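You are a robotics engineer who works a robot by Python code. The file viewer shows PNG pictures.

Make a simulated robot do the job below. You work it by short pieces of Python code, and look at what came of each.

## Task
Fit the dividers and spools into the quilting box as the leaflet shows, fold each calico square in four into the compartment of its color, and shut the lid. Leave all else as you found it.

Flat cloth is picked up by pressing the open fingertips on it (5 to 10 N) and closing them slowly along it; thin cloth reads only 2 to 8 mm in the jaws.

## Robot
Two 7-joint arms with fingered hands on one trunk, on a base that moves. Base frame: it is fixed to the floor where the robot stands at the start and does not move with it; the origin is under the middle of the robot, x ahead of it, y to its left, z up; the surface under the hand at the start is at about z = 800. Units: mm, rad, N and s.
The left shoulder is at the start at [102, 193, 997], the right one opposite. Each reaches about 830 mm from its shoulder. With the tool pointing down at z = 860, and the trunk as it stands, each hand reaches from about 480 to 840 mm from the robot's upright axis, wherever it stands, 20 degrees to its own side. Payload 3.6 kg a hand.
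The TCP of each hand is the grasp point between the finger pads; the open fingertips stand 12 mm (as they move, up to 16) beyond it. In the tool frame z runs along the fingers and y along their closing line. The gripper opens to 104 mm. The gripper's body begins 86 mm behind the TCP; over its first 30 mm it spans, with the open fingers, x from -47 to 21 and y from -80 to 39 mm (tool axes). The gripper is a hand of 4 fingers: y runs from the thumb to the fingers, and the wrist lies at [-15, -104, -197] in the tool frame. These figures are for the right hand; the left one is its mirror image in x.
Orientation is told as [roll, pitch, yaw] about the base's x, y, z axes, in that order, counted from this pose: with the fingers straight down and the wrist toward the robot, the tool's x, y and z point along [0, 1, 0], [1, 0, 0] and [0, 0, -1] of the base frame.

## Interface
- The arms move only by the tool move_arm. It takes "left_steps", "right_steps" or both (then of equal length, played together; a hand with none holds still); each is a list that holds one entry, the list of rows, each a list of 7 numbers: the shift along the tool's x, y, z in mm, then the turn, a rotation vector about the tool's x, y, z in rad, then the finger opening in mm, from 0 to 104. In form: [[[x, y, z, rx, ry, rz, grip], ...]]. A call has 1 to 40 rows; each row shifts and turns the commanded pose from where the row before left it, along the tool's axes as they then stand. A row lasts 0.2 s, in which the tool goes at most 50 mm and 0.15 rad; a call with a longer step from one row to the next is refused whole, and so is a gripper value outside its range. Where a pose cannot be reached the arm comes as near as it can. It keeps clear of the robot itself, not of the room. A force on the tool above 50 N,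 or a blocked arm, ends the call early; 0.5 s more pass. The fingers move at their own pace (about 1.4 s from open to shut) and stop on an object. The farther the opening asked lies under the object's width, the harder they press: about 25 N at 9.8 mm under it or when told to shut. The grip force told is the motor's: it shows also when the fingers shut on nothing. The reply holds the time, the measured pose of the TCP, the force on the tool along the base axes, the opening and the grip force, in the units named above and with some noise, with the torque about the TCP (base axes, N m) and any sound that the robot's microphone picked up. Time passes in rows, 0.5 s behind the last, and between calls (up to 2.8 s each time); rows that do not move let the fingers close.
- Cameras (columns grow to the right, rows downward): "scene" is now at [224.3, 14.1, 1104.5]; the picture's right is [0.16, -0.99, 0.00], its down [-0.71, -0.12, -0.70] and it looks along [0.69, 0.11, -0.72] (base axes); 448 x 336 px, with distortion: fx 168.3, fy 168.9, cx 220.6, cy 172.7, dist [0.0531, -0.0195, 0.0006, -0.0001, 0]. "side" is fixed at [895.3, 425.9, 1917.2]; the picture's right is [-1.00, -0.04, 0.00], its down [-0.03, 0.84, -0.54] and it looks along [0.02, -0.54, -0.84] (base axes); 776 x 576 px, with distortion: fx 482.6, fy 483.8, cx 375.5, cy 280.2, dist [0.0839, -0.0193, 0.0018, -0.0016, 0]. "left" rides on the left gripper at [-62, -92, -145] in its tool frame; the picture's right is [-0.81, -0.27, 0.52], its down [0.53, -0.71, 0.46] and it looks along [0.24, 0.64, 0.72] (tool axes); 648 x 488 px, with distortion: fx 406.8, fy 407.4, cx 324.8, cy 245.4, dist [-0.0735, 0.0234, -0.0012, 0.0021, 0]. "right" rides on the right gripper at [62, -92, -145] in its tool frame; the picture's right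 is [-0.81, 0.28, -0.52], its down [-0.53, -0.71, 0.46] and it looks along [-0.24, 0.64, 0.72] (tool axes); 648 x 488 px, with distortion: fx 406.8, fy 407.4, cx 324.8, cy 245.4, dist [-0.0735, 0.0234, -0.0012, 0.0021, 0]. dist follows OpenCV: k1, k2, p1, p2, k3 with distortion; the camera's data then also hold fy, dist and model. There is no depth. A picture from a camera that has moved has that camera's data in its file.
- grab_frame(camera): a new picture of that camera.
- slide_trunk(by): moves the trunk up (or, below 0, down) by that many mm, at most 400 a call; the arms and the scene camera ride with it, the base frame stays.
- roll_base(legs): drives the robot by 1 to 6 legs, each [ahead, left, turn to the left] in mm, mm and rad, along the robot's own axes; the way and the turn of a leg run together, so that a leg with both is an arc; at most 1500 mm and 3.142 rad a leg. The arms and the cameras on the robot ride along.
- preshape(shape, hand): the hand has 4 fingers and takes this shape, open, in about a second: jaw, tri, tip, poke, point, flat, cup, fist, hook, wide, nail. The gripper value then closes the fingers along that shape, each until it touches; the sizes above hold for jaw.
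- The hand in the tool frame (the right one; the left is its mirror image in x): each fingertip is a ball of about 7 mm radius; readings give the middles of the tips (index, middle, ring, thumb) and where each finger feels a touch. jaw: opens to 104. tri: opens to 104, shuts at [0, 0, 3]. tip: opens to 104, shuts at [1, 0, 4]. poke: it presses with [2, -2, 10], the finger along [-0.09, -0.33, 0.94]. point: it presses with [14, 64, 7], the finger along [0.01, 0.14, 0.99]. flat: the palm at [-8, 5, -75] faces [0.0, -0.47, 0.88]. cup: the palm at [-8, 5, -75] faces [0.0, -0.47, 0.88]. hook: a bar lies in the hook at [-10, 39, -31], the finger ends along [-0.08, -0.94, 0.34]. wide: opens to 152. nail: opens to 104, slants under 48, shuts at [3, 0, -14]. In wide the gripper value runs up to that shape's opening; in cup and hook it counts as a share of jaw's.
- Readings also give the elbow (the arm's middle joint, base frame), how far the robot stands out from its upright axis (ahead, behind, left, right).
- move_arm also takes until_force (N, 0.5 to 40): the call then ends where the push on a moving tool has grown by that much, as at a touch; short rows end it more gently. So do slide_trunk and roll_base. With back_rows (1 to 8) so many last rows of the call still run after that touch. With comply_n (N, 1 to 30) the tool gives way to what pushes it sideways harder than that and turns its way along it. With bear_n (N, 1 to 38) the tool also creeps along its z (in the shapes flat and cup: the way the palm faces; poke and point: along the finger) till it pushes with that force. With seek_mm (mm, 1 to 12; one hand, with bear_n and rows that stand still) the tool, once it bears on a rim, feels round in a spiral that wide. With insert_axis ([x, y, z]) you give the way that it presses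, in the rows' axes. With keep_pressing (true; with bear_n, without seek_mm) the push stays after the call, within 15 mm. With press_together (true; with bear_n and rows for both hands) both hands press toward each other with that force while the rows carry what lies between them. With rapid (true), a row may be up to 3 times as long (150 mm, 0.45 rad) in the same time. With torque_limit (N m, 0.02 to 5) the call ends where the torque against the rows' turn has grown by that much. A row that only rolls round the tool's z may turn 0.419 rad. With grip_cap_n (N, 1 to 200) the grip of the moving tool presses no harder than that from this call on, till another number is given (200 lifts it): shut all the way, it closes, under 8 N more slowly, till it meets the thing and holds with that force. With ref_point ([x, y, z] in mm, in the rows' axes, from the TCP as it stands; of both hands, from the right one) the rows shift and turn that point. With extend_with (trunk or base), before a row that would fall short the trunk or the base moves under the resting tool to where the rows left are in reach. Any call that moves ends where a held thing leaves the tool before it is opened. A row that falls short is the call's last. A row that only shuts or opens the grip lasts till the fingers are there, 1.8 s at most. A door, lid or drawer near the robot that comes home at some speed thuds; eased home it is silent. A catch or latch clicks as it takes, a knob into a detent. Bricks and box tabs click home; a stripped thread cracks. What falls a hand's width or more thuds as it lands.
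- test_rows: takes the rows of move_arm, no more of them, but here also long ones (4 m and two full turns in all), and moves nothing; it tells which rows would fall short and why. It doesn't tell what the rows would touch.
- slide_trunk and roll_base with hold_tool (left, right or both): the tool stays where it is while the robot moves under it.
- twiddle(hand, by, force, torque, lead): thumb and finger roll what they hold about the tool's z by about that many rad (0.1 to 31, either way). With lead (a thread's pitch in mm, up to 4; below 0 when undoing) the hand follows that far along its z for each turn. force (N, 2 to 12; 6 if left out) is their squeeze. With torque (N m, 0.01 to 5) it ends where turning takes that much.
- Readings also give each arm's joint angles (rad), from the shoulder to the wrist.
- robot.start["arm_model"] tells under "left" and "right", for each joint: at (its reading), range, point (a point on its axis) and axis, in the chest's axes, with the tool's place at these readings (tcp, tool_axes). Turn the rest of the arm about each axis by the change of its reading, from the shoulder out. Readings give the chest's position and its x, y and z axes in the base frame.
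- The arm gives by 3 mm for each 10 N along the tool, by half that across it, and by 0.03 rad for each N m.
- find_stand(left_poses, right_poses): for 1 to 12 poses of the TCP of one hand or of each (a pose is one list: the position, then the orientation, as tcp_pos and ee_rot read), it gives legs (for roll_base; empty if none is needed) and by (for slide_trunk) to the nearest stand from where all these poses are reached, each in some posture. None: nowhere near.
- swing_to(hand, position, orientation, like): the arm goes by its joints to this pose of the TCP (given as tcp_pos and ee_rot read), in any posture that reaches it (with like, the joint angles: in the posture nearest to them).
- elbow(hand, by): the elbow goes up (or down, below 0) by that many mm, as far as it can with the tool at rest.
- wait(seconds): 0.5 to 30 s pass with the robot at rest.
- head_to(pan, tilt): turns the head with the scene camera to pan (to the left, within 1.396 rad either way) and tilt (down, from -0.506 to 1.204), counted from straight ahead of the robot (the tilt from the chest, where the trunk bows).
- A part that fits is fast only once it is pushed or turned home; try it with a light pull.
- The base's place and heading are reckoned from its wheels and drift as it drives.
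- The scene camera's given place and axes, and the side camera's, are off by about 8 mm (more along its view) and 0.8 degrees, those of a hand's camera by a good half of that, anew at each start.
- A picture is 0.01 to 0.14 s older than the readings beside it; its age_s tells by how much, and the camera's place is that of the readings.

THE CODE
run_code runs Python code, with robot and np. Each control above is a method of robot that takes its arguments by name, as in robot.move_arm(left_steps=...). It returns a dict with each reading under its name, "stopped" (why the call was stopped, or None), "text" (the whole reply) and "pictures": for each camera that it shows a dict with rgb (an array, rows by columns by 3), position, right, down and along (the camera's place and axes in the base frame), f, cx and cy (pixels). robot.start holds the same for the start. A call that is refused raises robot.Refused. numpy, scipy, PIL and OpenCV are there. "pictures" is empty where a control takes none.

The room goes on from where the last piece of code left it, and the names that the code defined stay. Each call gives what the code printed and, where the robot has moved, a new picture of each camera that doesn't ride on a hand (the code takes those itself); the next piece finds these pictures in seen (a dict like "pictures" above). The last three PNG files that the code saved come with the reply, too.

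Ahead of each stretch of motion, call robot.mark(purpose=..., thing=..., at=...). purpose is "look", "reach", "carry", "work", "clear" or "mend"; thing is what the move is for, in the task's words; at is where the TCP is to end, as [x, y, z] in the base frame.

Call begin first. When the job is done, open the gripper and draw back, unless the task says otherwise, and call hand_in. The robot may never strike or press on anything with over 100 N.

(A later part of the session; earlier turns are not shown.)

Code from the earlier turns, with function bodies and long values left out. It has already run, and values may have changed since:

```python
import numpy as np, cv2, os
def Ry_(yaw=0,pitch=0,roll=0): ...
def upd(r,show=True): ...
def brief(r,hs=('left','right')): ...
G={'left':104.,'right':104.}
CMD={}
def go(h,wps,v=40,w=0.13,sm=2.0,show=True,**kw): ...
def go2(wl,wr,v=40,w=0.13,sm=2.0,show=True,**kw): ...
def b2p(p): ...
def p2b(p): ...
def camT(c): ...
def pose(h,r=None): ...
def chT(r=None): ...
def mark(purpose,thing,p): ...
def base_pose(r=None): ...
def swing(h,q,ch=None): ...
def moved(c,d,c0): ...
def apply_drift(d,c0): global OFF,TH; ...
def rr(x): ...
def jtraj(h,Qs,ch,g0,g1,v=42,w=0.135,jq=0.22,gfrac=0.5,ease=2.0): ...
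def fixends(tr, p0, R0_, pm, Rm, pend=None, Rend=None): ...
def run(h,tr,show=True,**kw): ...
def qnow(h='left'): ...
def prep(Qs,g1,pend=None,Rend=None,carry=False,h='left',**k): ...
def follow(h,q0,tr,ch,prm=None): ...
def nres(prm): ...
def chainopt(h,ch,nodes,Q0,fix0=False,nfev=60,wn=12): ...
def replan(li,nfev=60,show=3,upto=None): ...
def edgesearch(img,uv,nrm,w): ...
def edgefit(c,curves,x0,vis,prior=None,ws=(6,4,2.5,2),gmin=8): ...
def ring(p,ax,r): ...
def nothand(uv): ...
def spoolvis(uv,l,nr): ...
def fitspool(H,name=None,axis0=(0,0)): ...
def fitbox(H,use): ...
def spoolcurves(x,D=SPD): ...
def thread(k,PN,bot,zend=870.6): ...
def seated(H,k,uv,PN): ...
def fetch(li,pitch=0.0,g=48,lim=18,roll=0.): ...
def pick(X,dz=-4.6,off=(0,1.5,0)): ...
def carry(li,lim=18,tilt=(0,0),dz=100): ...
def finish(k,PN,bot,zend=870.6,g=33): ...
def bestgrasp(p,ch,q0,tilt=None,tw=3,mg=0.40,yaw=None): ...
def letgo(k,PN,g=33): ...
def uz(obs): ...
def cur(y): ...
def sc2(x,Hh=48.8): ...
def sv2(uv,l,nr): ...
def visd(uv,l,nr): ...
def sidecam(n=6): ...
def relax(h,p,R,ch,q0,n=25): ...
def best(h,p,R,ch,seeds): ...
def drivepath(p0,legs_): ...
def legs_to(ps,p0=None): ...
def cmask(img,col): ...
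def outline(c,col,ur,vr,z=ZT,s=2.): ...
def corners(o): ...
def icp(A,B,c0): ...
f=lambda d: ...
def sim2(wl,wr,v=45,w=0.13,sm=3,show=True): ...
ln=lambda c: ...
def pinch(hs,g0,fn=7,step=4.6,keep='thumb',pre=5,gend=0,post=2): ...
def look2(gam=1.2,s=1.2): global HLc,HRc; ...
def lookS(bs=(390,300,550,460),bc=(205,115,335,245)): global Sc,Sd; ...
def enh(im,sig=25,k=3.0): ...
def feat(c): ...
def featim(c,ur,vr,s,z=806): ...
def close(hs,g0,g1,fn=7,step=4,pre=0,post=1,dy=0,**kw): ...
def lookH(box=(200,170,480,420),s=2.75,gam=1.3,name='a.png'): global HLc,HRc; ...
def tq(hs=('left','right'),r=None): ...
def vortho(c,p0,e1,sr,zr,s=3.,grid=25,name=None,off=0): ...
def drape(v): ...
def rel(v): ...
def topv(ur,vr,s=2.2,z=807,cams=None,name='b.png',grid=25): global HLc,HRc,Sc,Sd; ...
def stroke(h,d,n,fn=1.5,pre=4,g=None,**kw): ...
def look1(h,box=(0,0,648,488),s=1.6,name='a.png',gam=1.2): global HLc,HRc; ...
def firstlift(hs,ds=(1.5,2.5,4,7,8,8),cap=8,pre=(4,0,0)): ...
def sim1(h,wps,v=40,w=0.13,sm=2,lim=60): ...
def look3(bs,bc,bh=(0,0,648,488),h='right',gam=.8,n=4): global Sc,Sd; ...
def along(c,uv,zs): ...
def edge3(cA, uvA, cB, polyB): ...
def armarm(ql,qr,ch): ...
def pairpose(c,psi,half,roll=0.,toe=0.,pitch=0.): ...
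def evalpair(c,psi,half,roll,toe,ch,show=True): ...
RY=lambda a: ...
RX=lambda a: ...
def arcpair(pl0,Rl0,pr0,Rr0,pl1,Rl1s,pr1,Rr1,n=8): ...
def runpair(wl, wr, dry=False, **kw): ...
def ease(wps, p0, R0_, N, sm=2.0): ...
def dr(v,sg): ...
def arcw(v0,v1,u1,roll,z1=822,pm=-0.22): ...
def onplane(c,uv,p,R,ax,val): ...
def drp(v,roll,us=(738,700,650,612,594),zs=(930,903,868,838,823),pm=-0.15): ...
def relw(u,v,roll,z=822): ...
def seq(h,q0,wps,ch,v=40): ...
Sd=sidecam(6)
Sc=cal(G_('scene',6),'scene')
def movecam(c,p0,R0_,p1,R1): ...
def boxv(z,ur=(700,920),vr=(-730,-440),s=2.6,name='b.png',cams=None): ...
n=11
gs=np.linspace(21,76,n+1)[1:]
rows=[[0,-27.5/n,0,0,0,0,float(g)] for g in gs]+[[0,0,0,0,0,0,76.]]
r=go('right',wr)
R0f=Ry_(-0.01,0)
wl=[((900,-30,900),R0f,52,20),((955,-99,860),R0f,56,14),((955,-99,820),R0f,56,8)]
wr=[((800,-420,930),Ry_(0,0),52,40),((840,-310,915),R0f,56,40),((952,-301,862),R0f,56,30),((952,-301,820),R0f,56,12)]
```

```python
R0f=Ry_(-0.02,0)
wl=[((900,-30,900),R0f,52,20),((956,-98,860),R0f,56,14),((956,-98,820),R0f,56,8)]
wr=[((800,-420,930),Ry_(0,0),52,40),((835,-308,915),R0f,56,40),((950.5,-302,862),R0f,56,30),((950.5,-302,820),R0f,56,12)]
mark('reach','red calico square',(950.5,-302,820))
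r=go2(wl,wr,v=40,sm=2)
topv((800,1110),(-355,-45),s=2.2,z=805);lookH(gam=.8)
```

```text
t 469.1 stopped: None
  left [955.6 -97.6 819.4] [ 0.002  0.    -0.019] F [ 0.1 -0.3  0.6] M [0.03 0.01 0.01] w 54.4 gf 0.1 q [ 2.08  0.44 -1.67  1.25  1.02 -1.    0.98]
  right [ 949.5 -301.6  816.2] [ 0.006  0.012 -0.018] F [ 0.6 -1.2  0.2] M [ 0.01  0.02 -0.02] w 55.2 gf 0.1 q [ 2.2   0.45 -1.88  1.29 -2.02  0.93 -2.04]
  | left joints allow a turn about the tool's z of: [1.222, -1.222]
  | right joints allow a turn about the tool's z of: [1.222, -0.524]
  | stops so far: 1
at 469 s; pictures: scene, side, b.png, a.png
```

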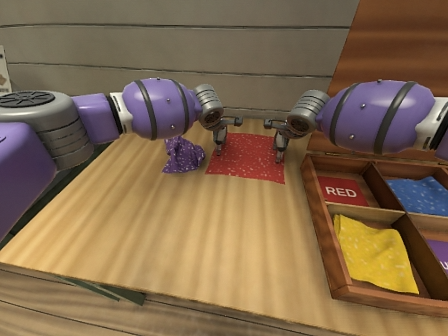

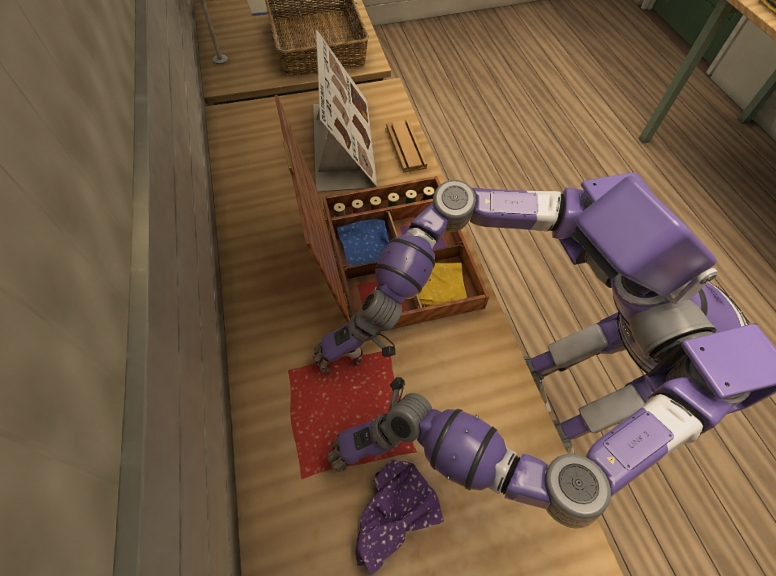

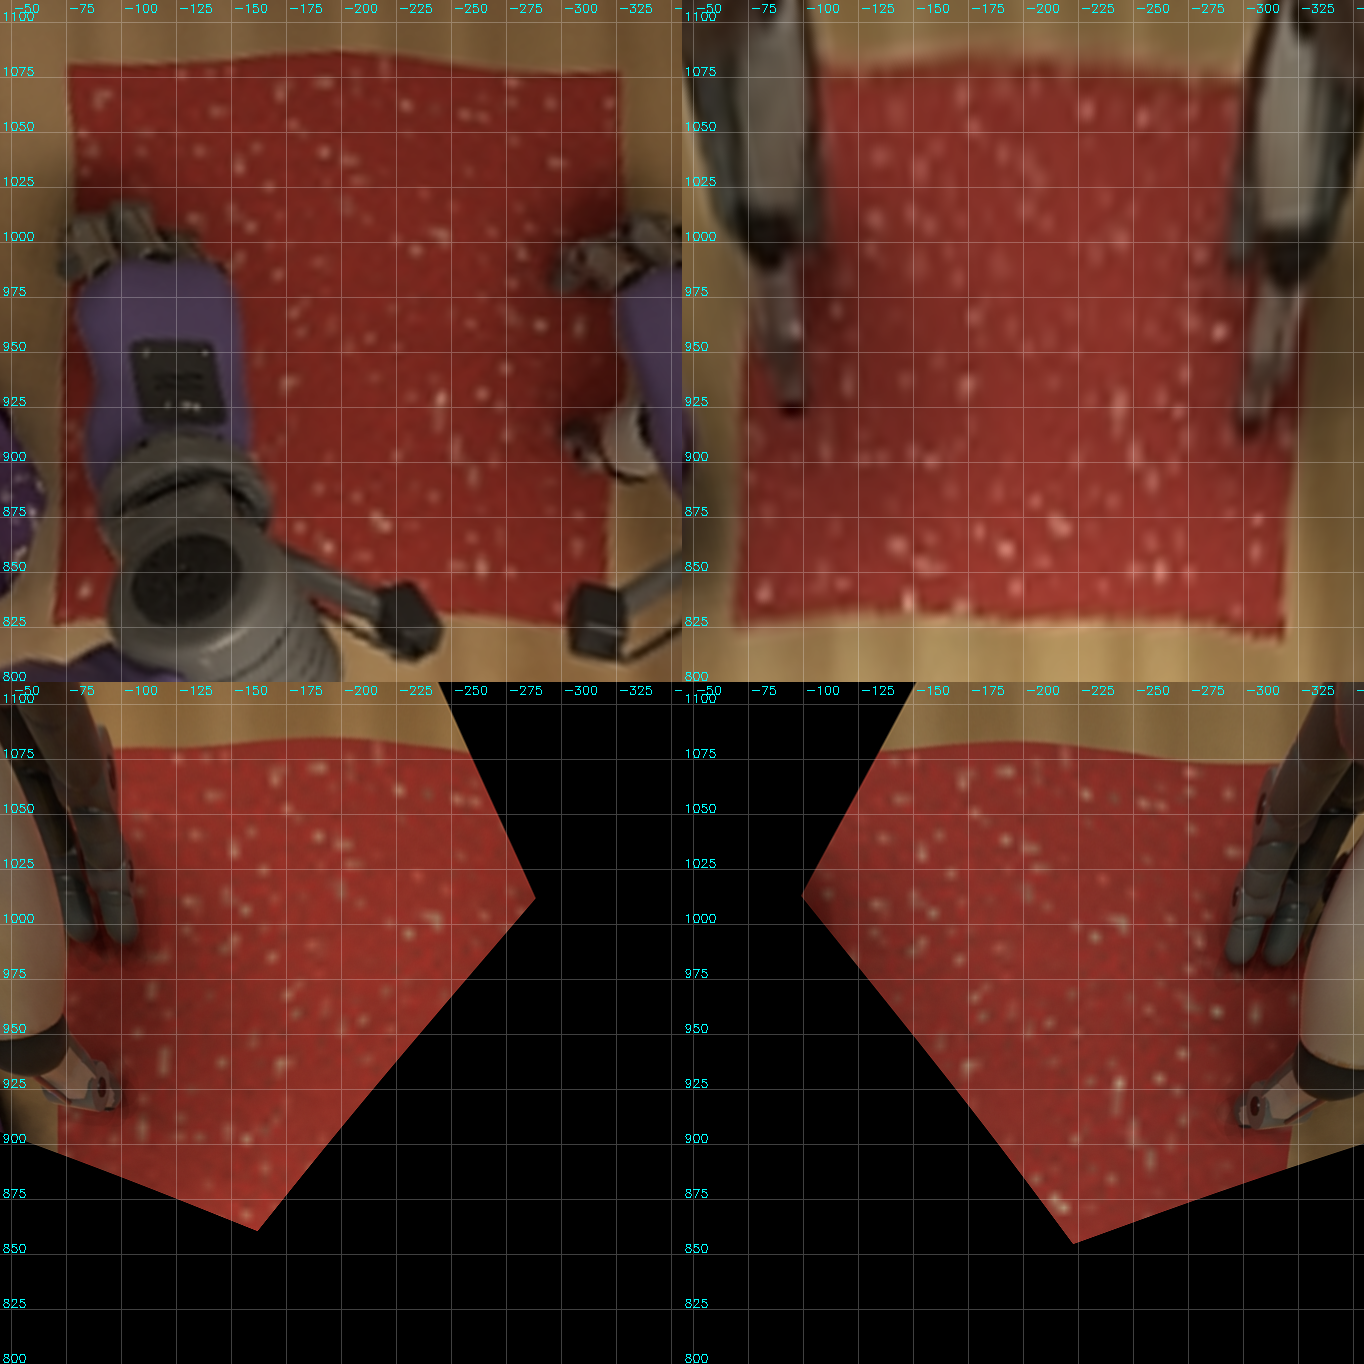

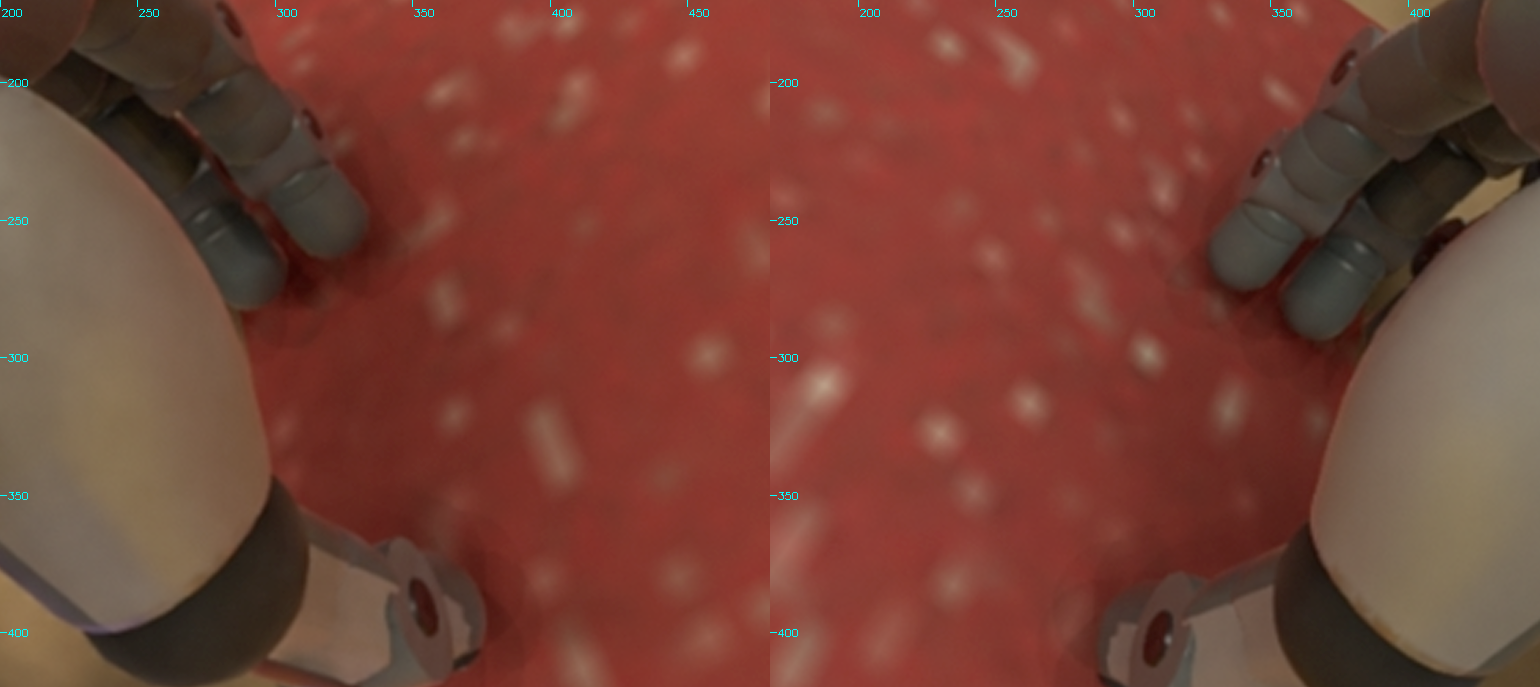

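```python
mark('work','red calico square',(950.5,-302,811))
r=close(['left','right'],56,32,fn=7,step=4,pre=5,keep_pressing=True,grip_cap_n=8)
topv((800,1110),(-355,-45),s=2.2,z=805);lookH(gam=.8)
```

```text
t 472.7 stopped: stopped in row 12 (right hand): the held thing left the tool; the commanded pose is now the measured one
  left [955.9 -98.8 812.5] [-0.002 -0.011 -0.021] F [ 0.2 -0.2  2. ] M [-0.02 -0.06  0.01] w 25.3 gf 1.9 q [ 2.06  0.44 -1.67  1.25  0.99 -0.99  1.  ]
  right [ 953.3 -299.8  811.6] [ 0.006  0.    -0.015] F [-0.1  0.   1. ] M [ 0.03 -0.03  0.03] w 31.4 gf 0.1 q [ 2.19  0.45 -1.88  1.28 -2.05  0.92 -2.02]
  | left joints allow a turn about the tool's z of: [1.222, -1.222]
  | right joints allow a turn about the tool's z of: [1.222, -0.524]
  | stops so far: 1
  | stopped in row 12 (right hand): the held thing left the tool; the commanded pose is now the measured one
  tips left [[-6.3, 18.4, 3.8], [11.0, 20.8, 3.8], [27.7, 16.2, -0.1], [0.1, -16.9, 1.4]] mean F [0.74, 0.11, 5.18]
  tips right [[5.7, 22.9, 4.2], [-11.3, 22.3, 3.9], [-27.9, 24.1, 0.4], [-0.5, -23.9, 2.5]] mean F [0.84, 0.19, 5.35]
at 473 s; pictures: scene, side, b.png, a.png
```

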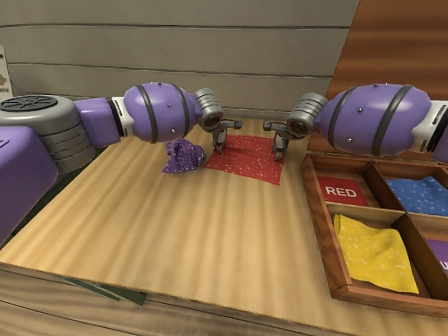

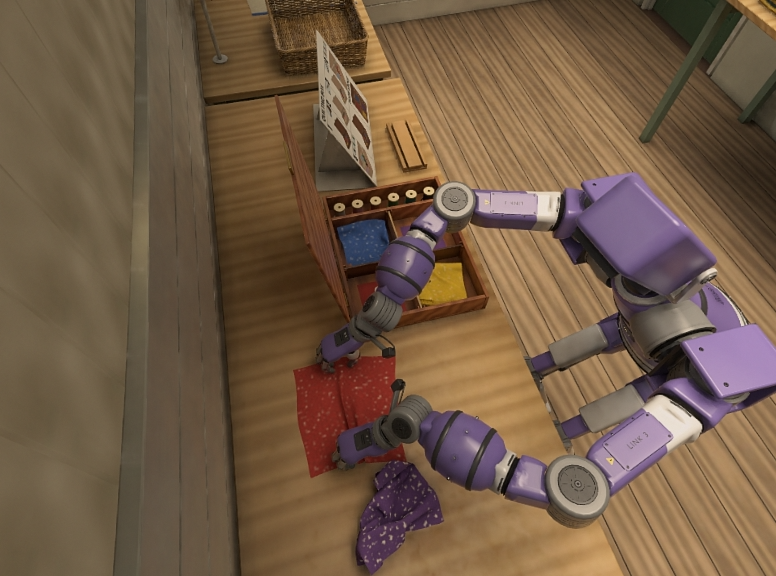

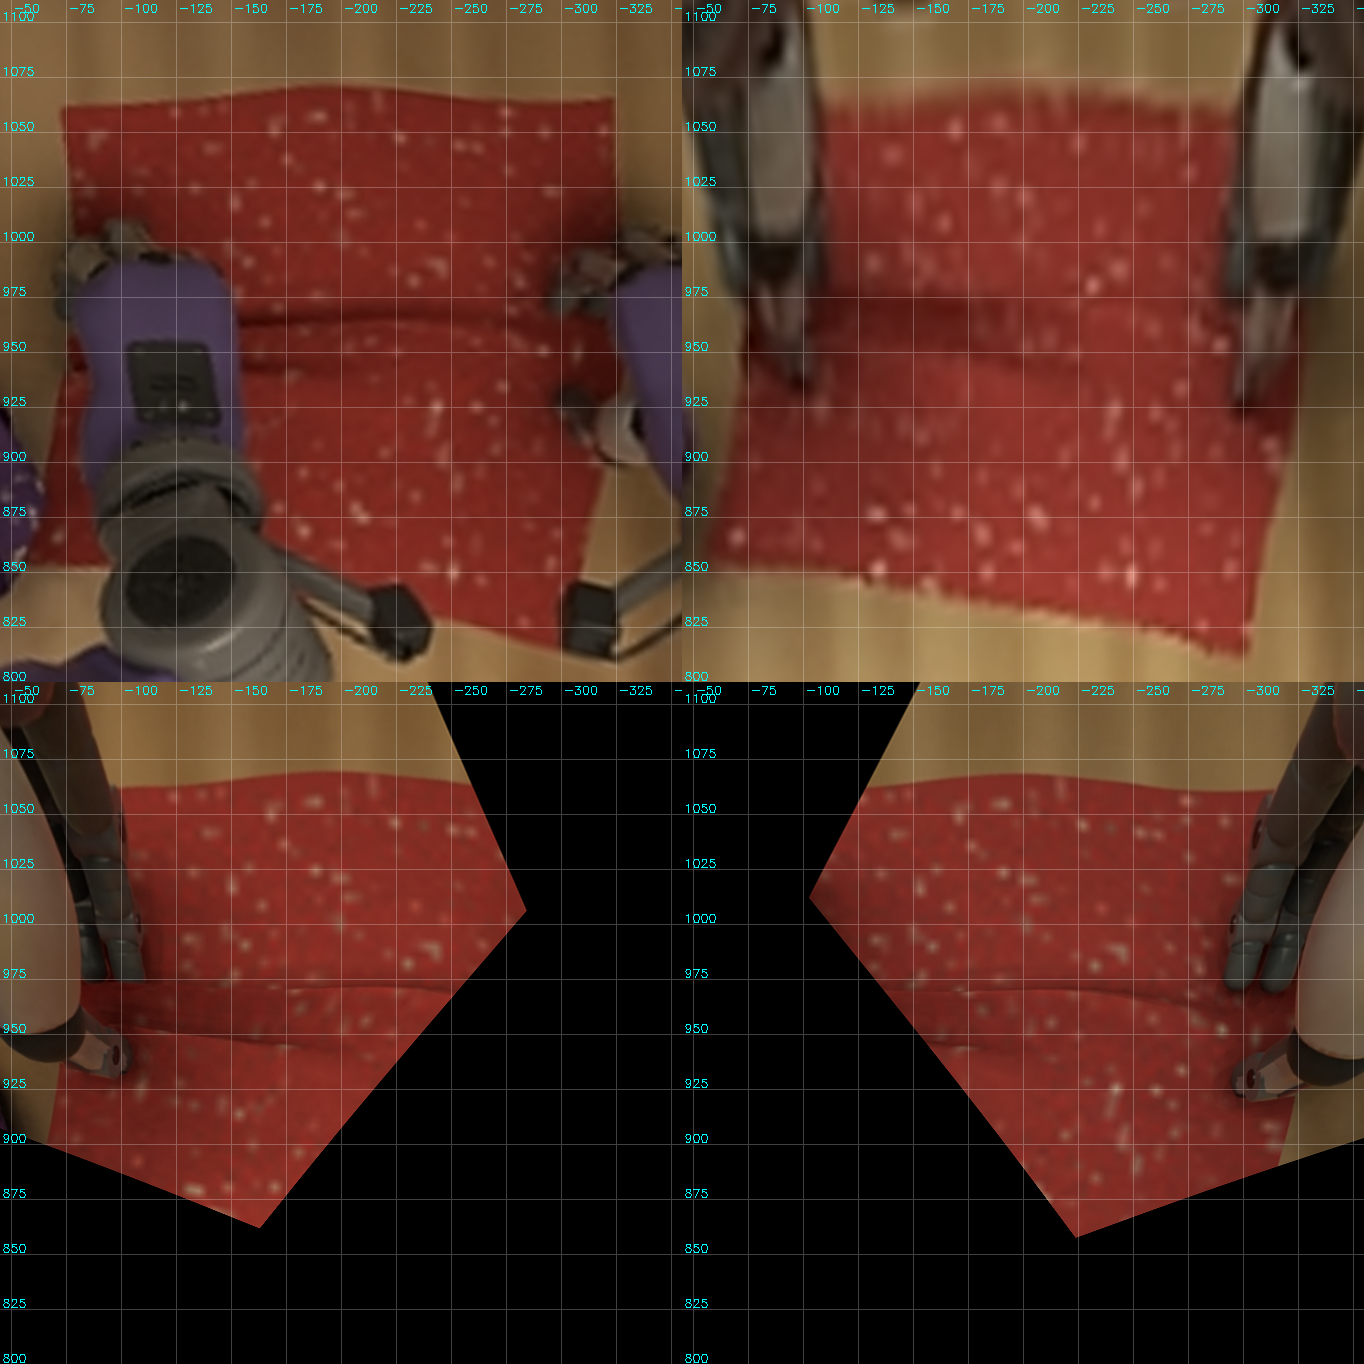

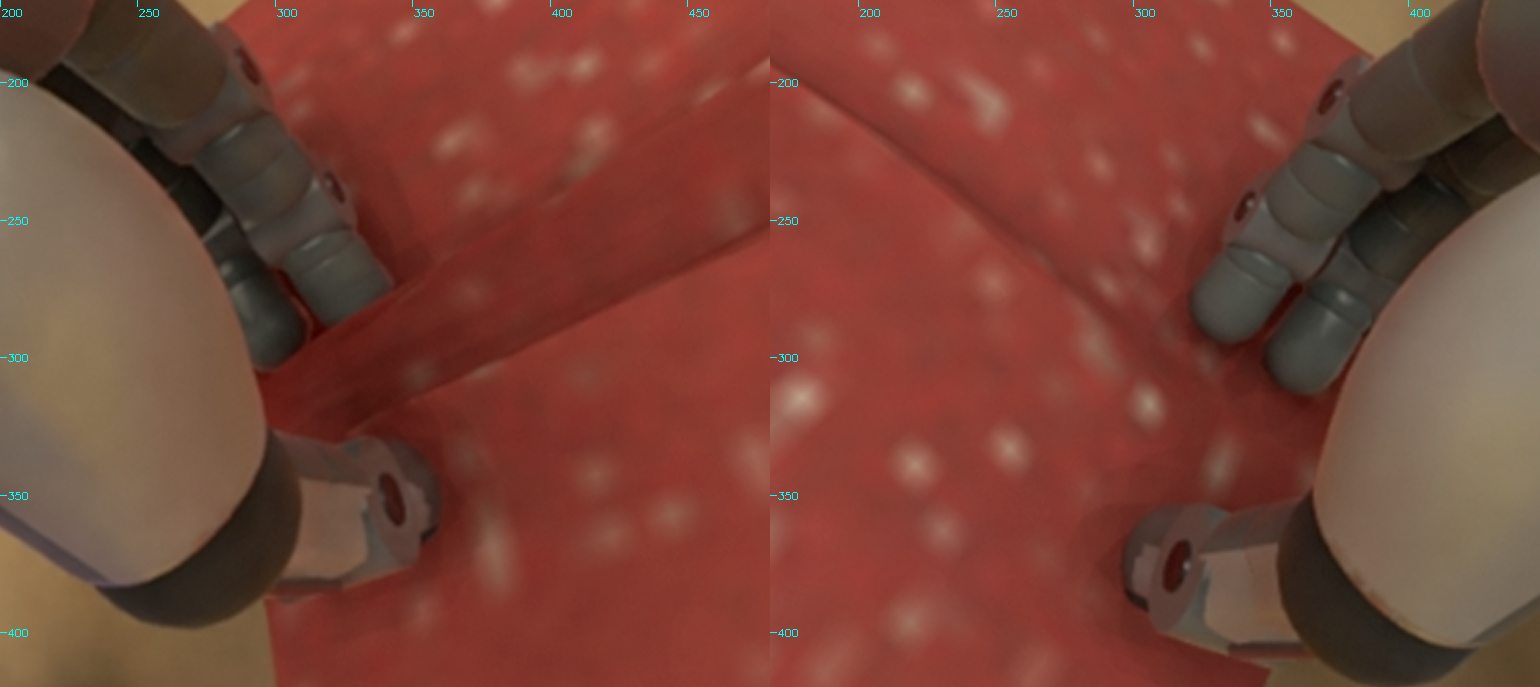

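```python
mark('mend','red calico square',(952,-301,811))
gl=np.linspace(28,62,8)[1:];gr=np.linspace(32,56,8)[1:]
r=robot.move_arm(left_steps=[[[0,0,0,0,0,0,26.]]*2+[[0,0,0,0,0,0,float(g)] for g in gl]],right_steps=[[[0,0,0,0,0,0,32.]]*2+[[0,0,0,0,0,0,float(g)] for g in gr]],bear_n=5);upd(r,False);G.update(left=62,right=56);CMD.clear();brief(r)
topv((800,1110),(-355,-45),s=2.2,z=805);lookH(gam=.8)
```

```text
t 475.4 stopped: None
  left [956.1 -99.3 812.8] [-0.001 -0.007 -0.019] F [1.8 0.2 6.1] M [0.04 0.2  0.03] w 69.2 gf 4.7 q [ 2.06  0.44 -1.67  1.24  1.   -0.99  0.99]
  right [ 952.9 -299.2  811.2] [ 0.008 -0.002 -0.015] F [-0.6  0.1  6.4] M [-0.    0.2  -0.02] w 56.4 gf 1.5 q [ 2.18  0.45 -1.88  1.28 -2.05  0.91 -2.02]
  | left joints allow a turn about the tool's z of: [1.222, -1.222]
  | right joints allow a turn about the tool's z of: [1.222, -0.524]
  | stops so far: 1
at 476 s; pictures: scene, side, b.png, a.png
```

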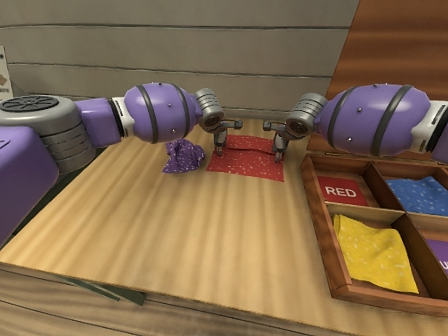

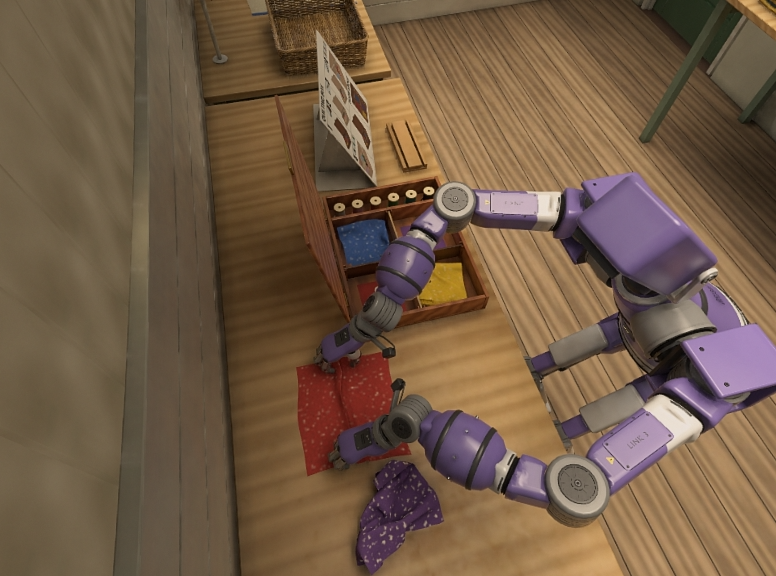

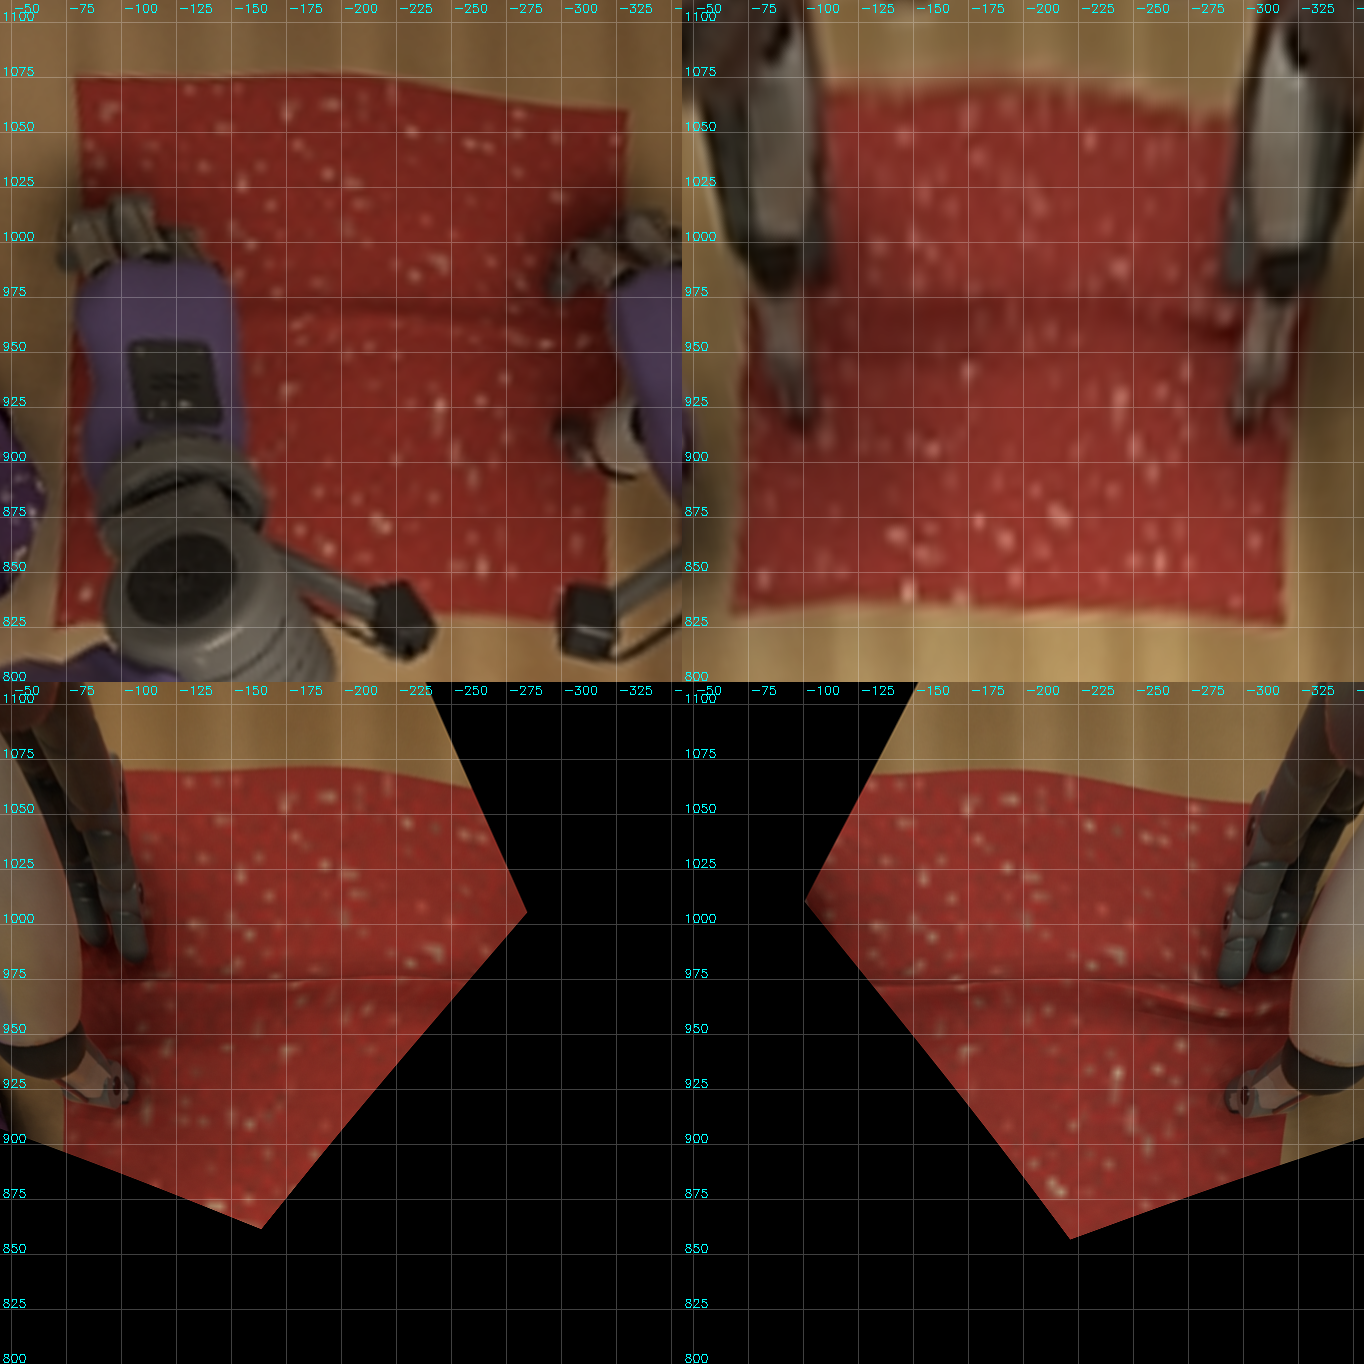

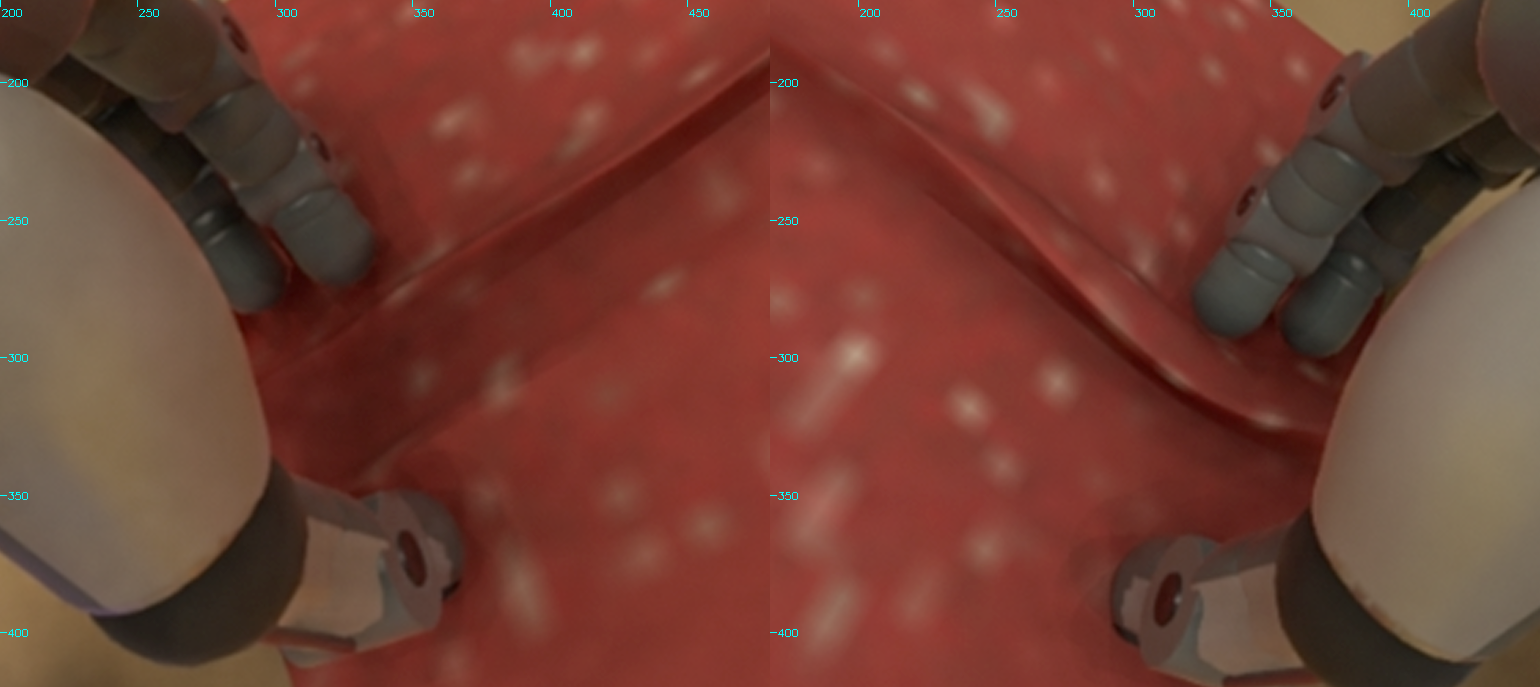

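```python
Rl=Ry_(-0.03,-0.003);Rr=Ry_(-0.03,-0.005)
wl=[((956,-99,821),Rl,64,4),((951.5,-99,825),Rl,64,3),((951,-99,820),Rl,64,3)]
wr=[((953,-300,821),Rr,56,4),((945,-301,825),Rr,54,3),((944,-301,820),Rr,54,3)]
mark('mend','red calico square',(944,-301,820))
r=go2(wl,wr,sm=1)
topv((800,1110),(-355,-45),s=2.2,z=805);lookH(gam=.8)
print(r['left_fingertips'],r['right_fingertips'])
```

```text
t 478.5 stopped: None
  left [950.4 -98.7 815. ] [-0.004 -0.01  -0.029] F [ 0.2 -0.6  0.6] M [-0.03 -0.   -0.01] w 62.4 gf 0.0 q [ 2.07  0.46 -1.66  1.29  0.99 -1.    1.  ]
  right [ 942.9 -302.8  818.7] [ 0.002  0.001 -0.032] F [-0.   0.6 -0.9] M [-0.02 -0.   -0.02] w 53.3 gf 0.0 q [ 2.21  0.47 -1.88  1.34 -2.07  0.96 -1.98]
  | left joints allow a turn about the tool's z of: [1.222, -1.222]
  | right joints allow a turn about the tool's z of: [1.222, -0.524]
  | stops so far: 1
[[-6.3, 39.4, 4.5], [12.0, 39.1, 3.9], [26.7, 38.7, 0.0], [0.2, -39.6, 3.7]] [[6.0, 33.5, 4.3], [-10.8, 33.5, 3.9], [-27.7, 35.7, 1.3], [0.3, -35.2, 2.9]]
at 479 s; pictures: scene, side, b.png, a.png
```

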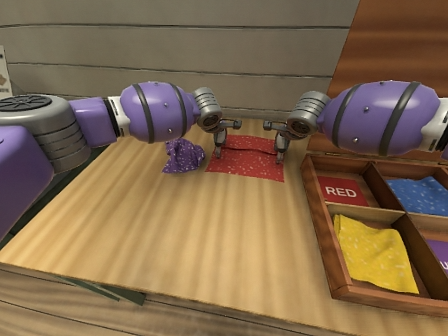

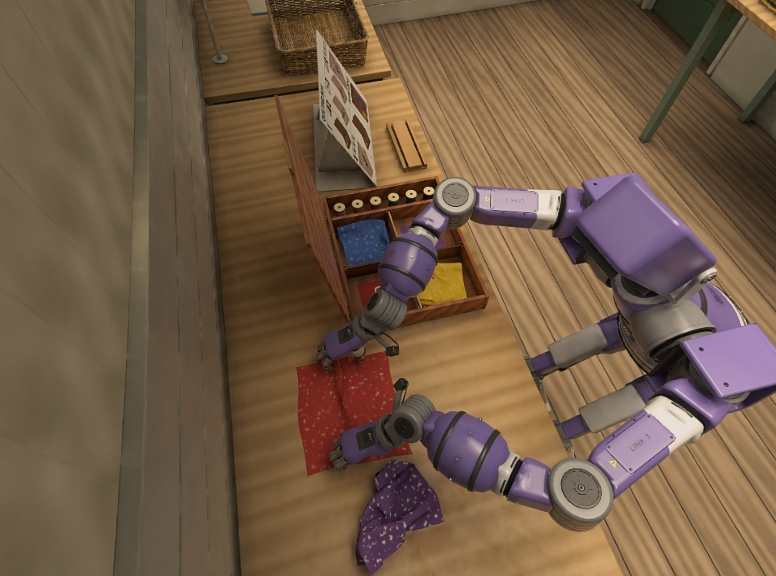

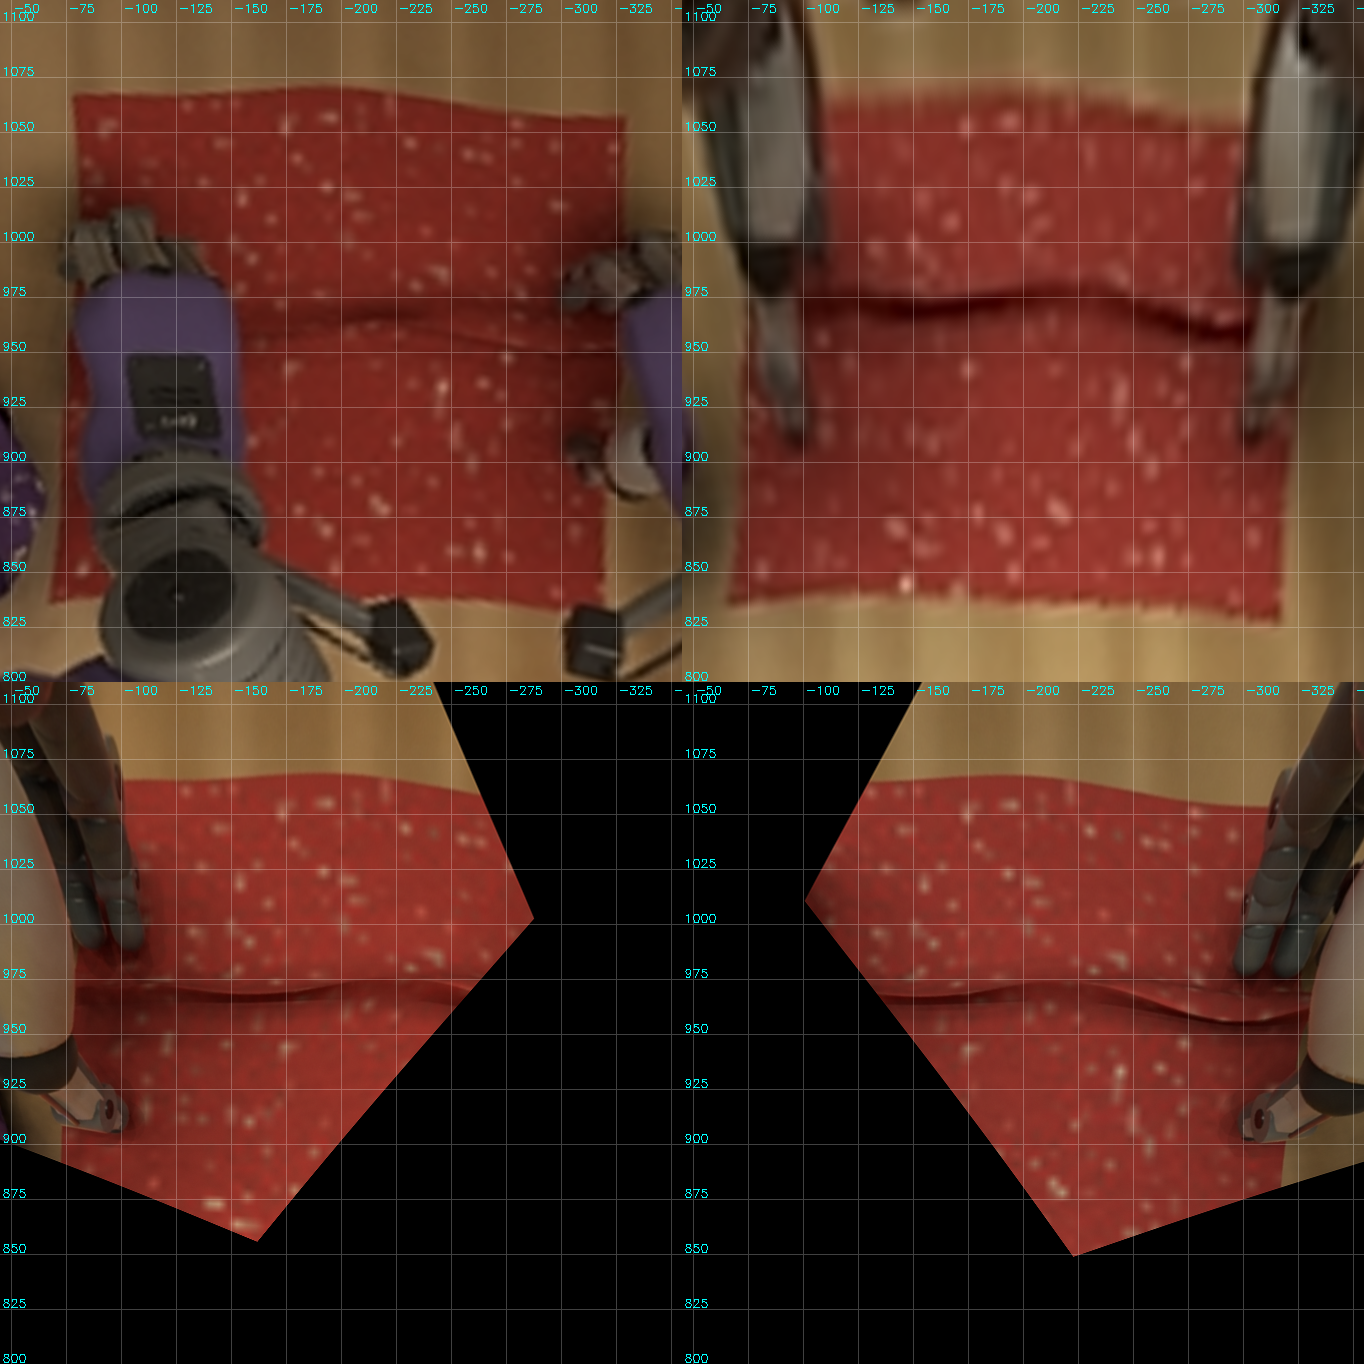

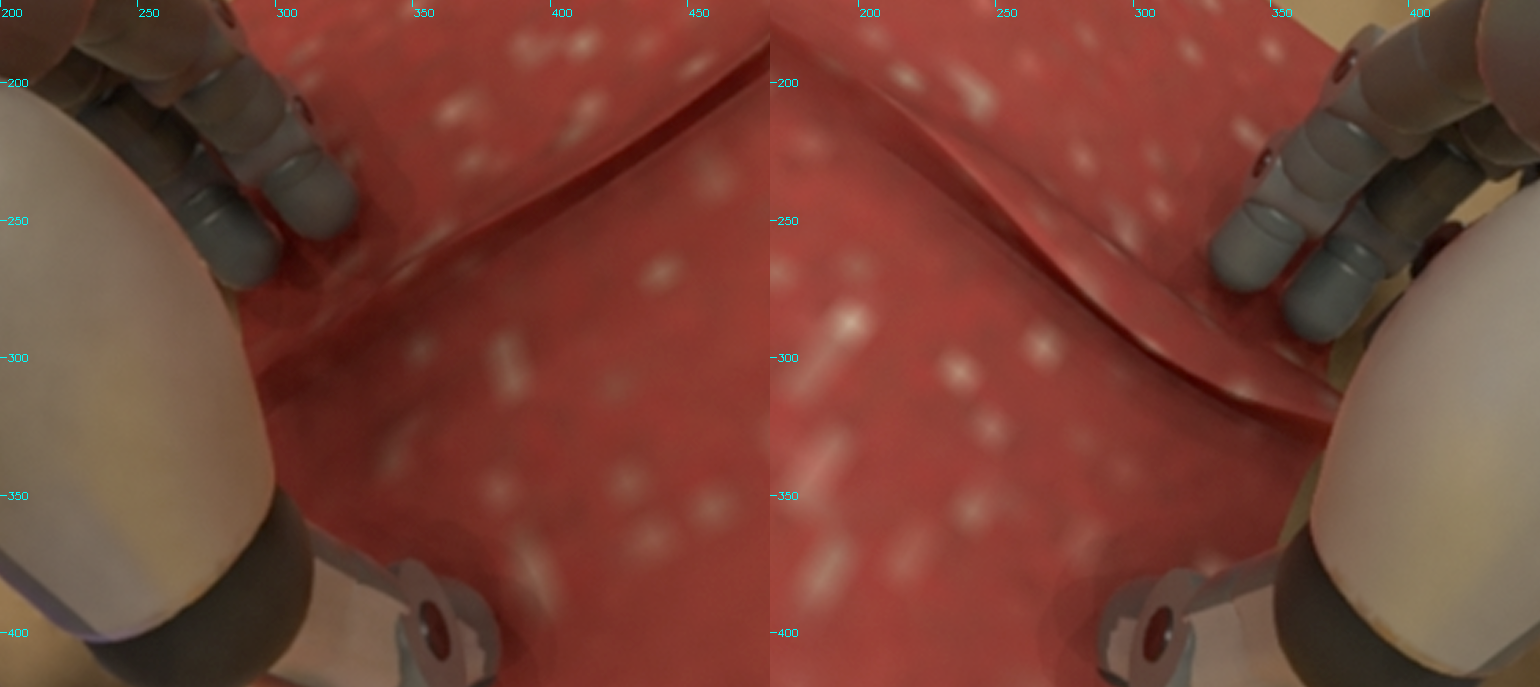

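```python
mark('mend','red calico square',(944,-302,811))
def close2(gl0,gl1,gr0,gr1,fn,n,pre,post=1,**kw):
    R_=lambda a,b:[[0,0,0,0,0,0,float(a)]]*pre+[[0,0,0,0,0,0,float(g)] for g in np.linspace(a,b,n+1)[1:]]+[[0,0,0,0,0,0,float(b)]]*post
    r=robot.move_arm(left_steps=[R_(gl0,gl1)],right_steps=[R_(gr0,gr1)],bear_n=fn,**kw);upd(r,False);G.update(left=gl1,right=gr1);CMD.clear();brief(r)
    for h in ('left','right'): print('  tips',h,r[h+'_fingertips'],'mean F',r.get(h+'_mean force'))
    return r
r=close2(64,32,54,26,8,8,5,post=0,keep_pressing=True,grip_cap_n=10)
topv((800,1110),(-355,-45),s=2.2,z=805);lookH(gam=.8)
```

```text
t 482.2 stopped: stopped in row 13 (left hand): the held thing left the tool; the commanded pose is now the measured one
  left [953.  -98.2 813. ] [-0.001 -0.019 -0.03 ] F [ 0.3 -0.1  4. ] M [-0.02  0.03  0.  ] w 33.1 gf 0.0 q [ 2.06  0.46 -1.66  1.28  0.97 -1.    1.  ]
  right [ 946.  -300.8  810.7] [ 0.003 -0.014 -0.034] F [0.3 0.3 2.1] M [ 0.01 -0.02  0.  ] w 20.5 gf 6.3 q [ 2.19  0.47 -1.88  1.33 -2.09  0.94 -1.96]
  | left_touch: [-, -, -, [-4.8, -26.2, 12.5]]
  | left joints allow a turn about the tool's z of: [1.222, -1.222]
  | right joints allow a turn about the tool's z of: [1.222, -0.524]
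  | stops so far: 1
  | stopped in row 13 (left hand): the held thing left the tool; the commanded pose is now the measured one
  tips left [[-5.7, 23.4, 3.2], [11.4, 23.1, 3.7], [27.3, 24.1, -0.2], [0.3, -23.2, 2.5]] mean F [0.13, -0.2, 6.43]
  tips right [[6.0, 13.7, 3.4], [-10.9, 16.7, 2.9], [-28.4, 14.0, 0.3], [1.5, -10.6, 1.4]] mean F [0.68, 0.03, 6.4]
at 483 s; pictures: scene, side, b.png, a.png
```

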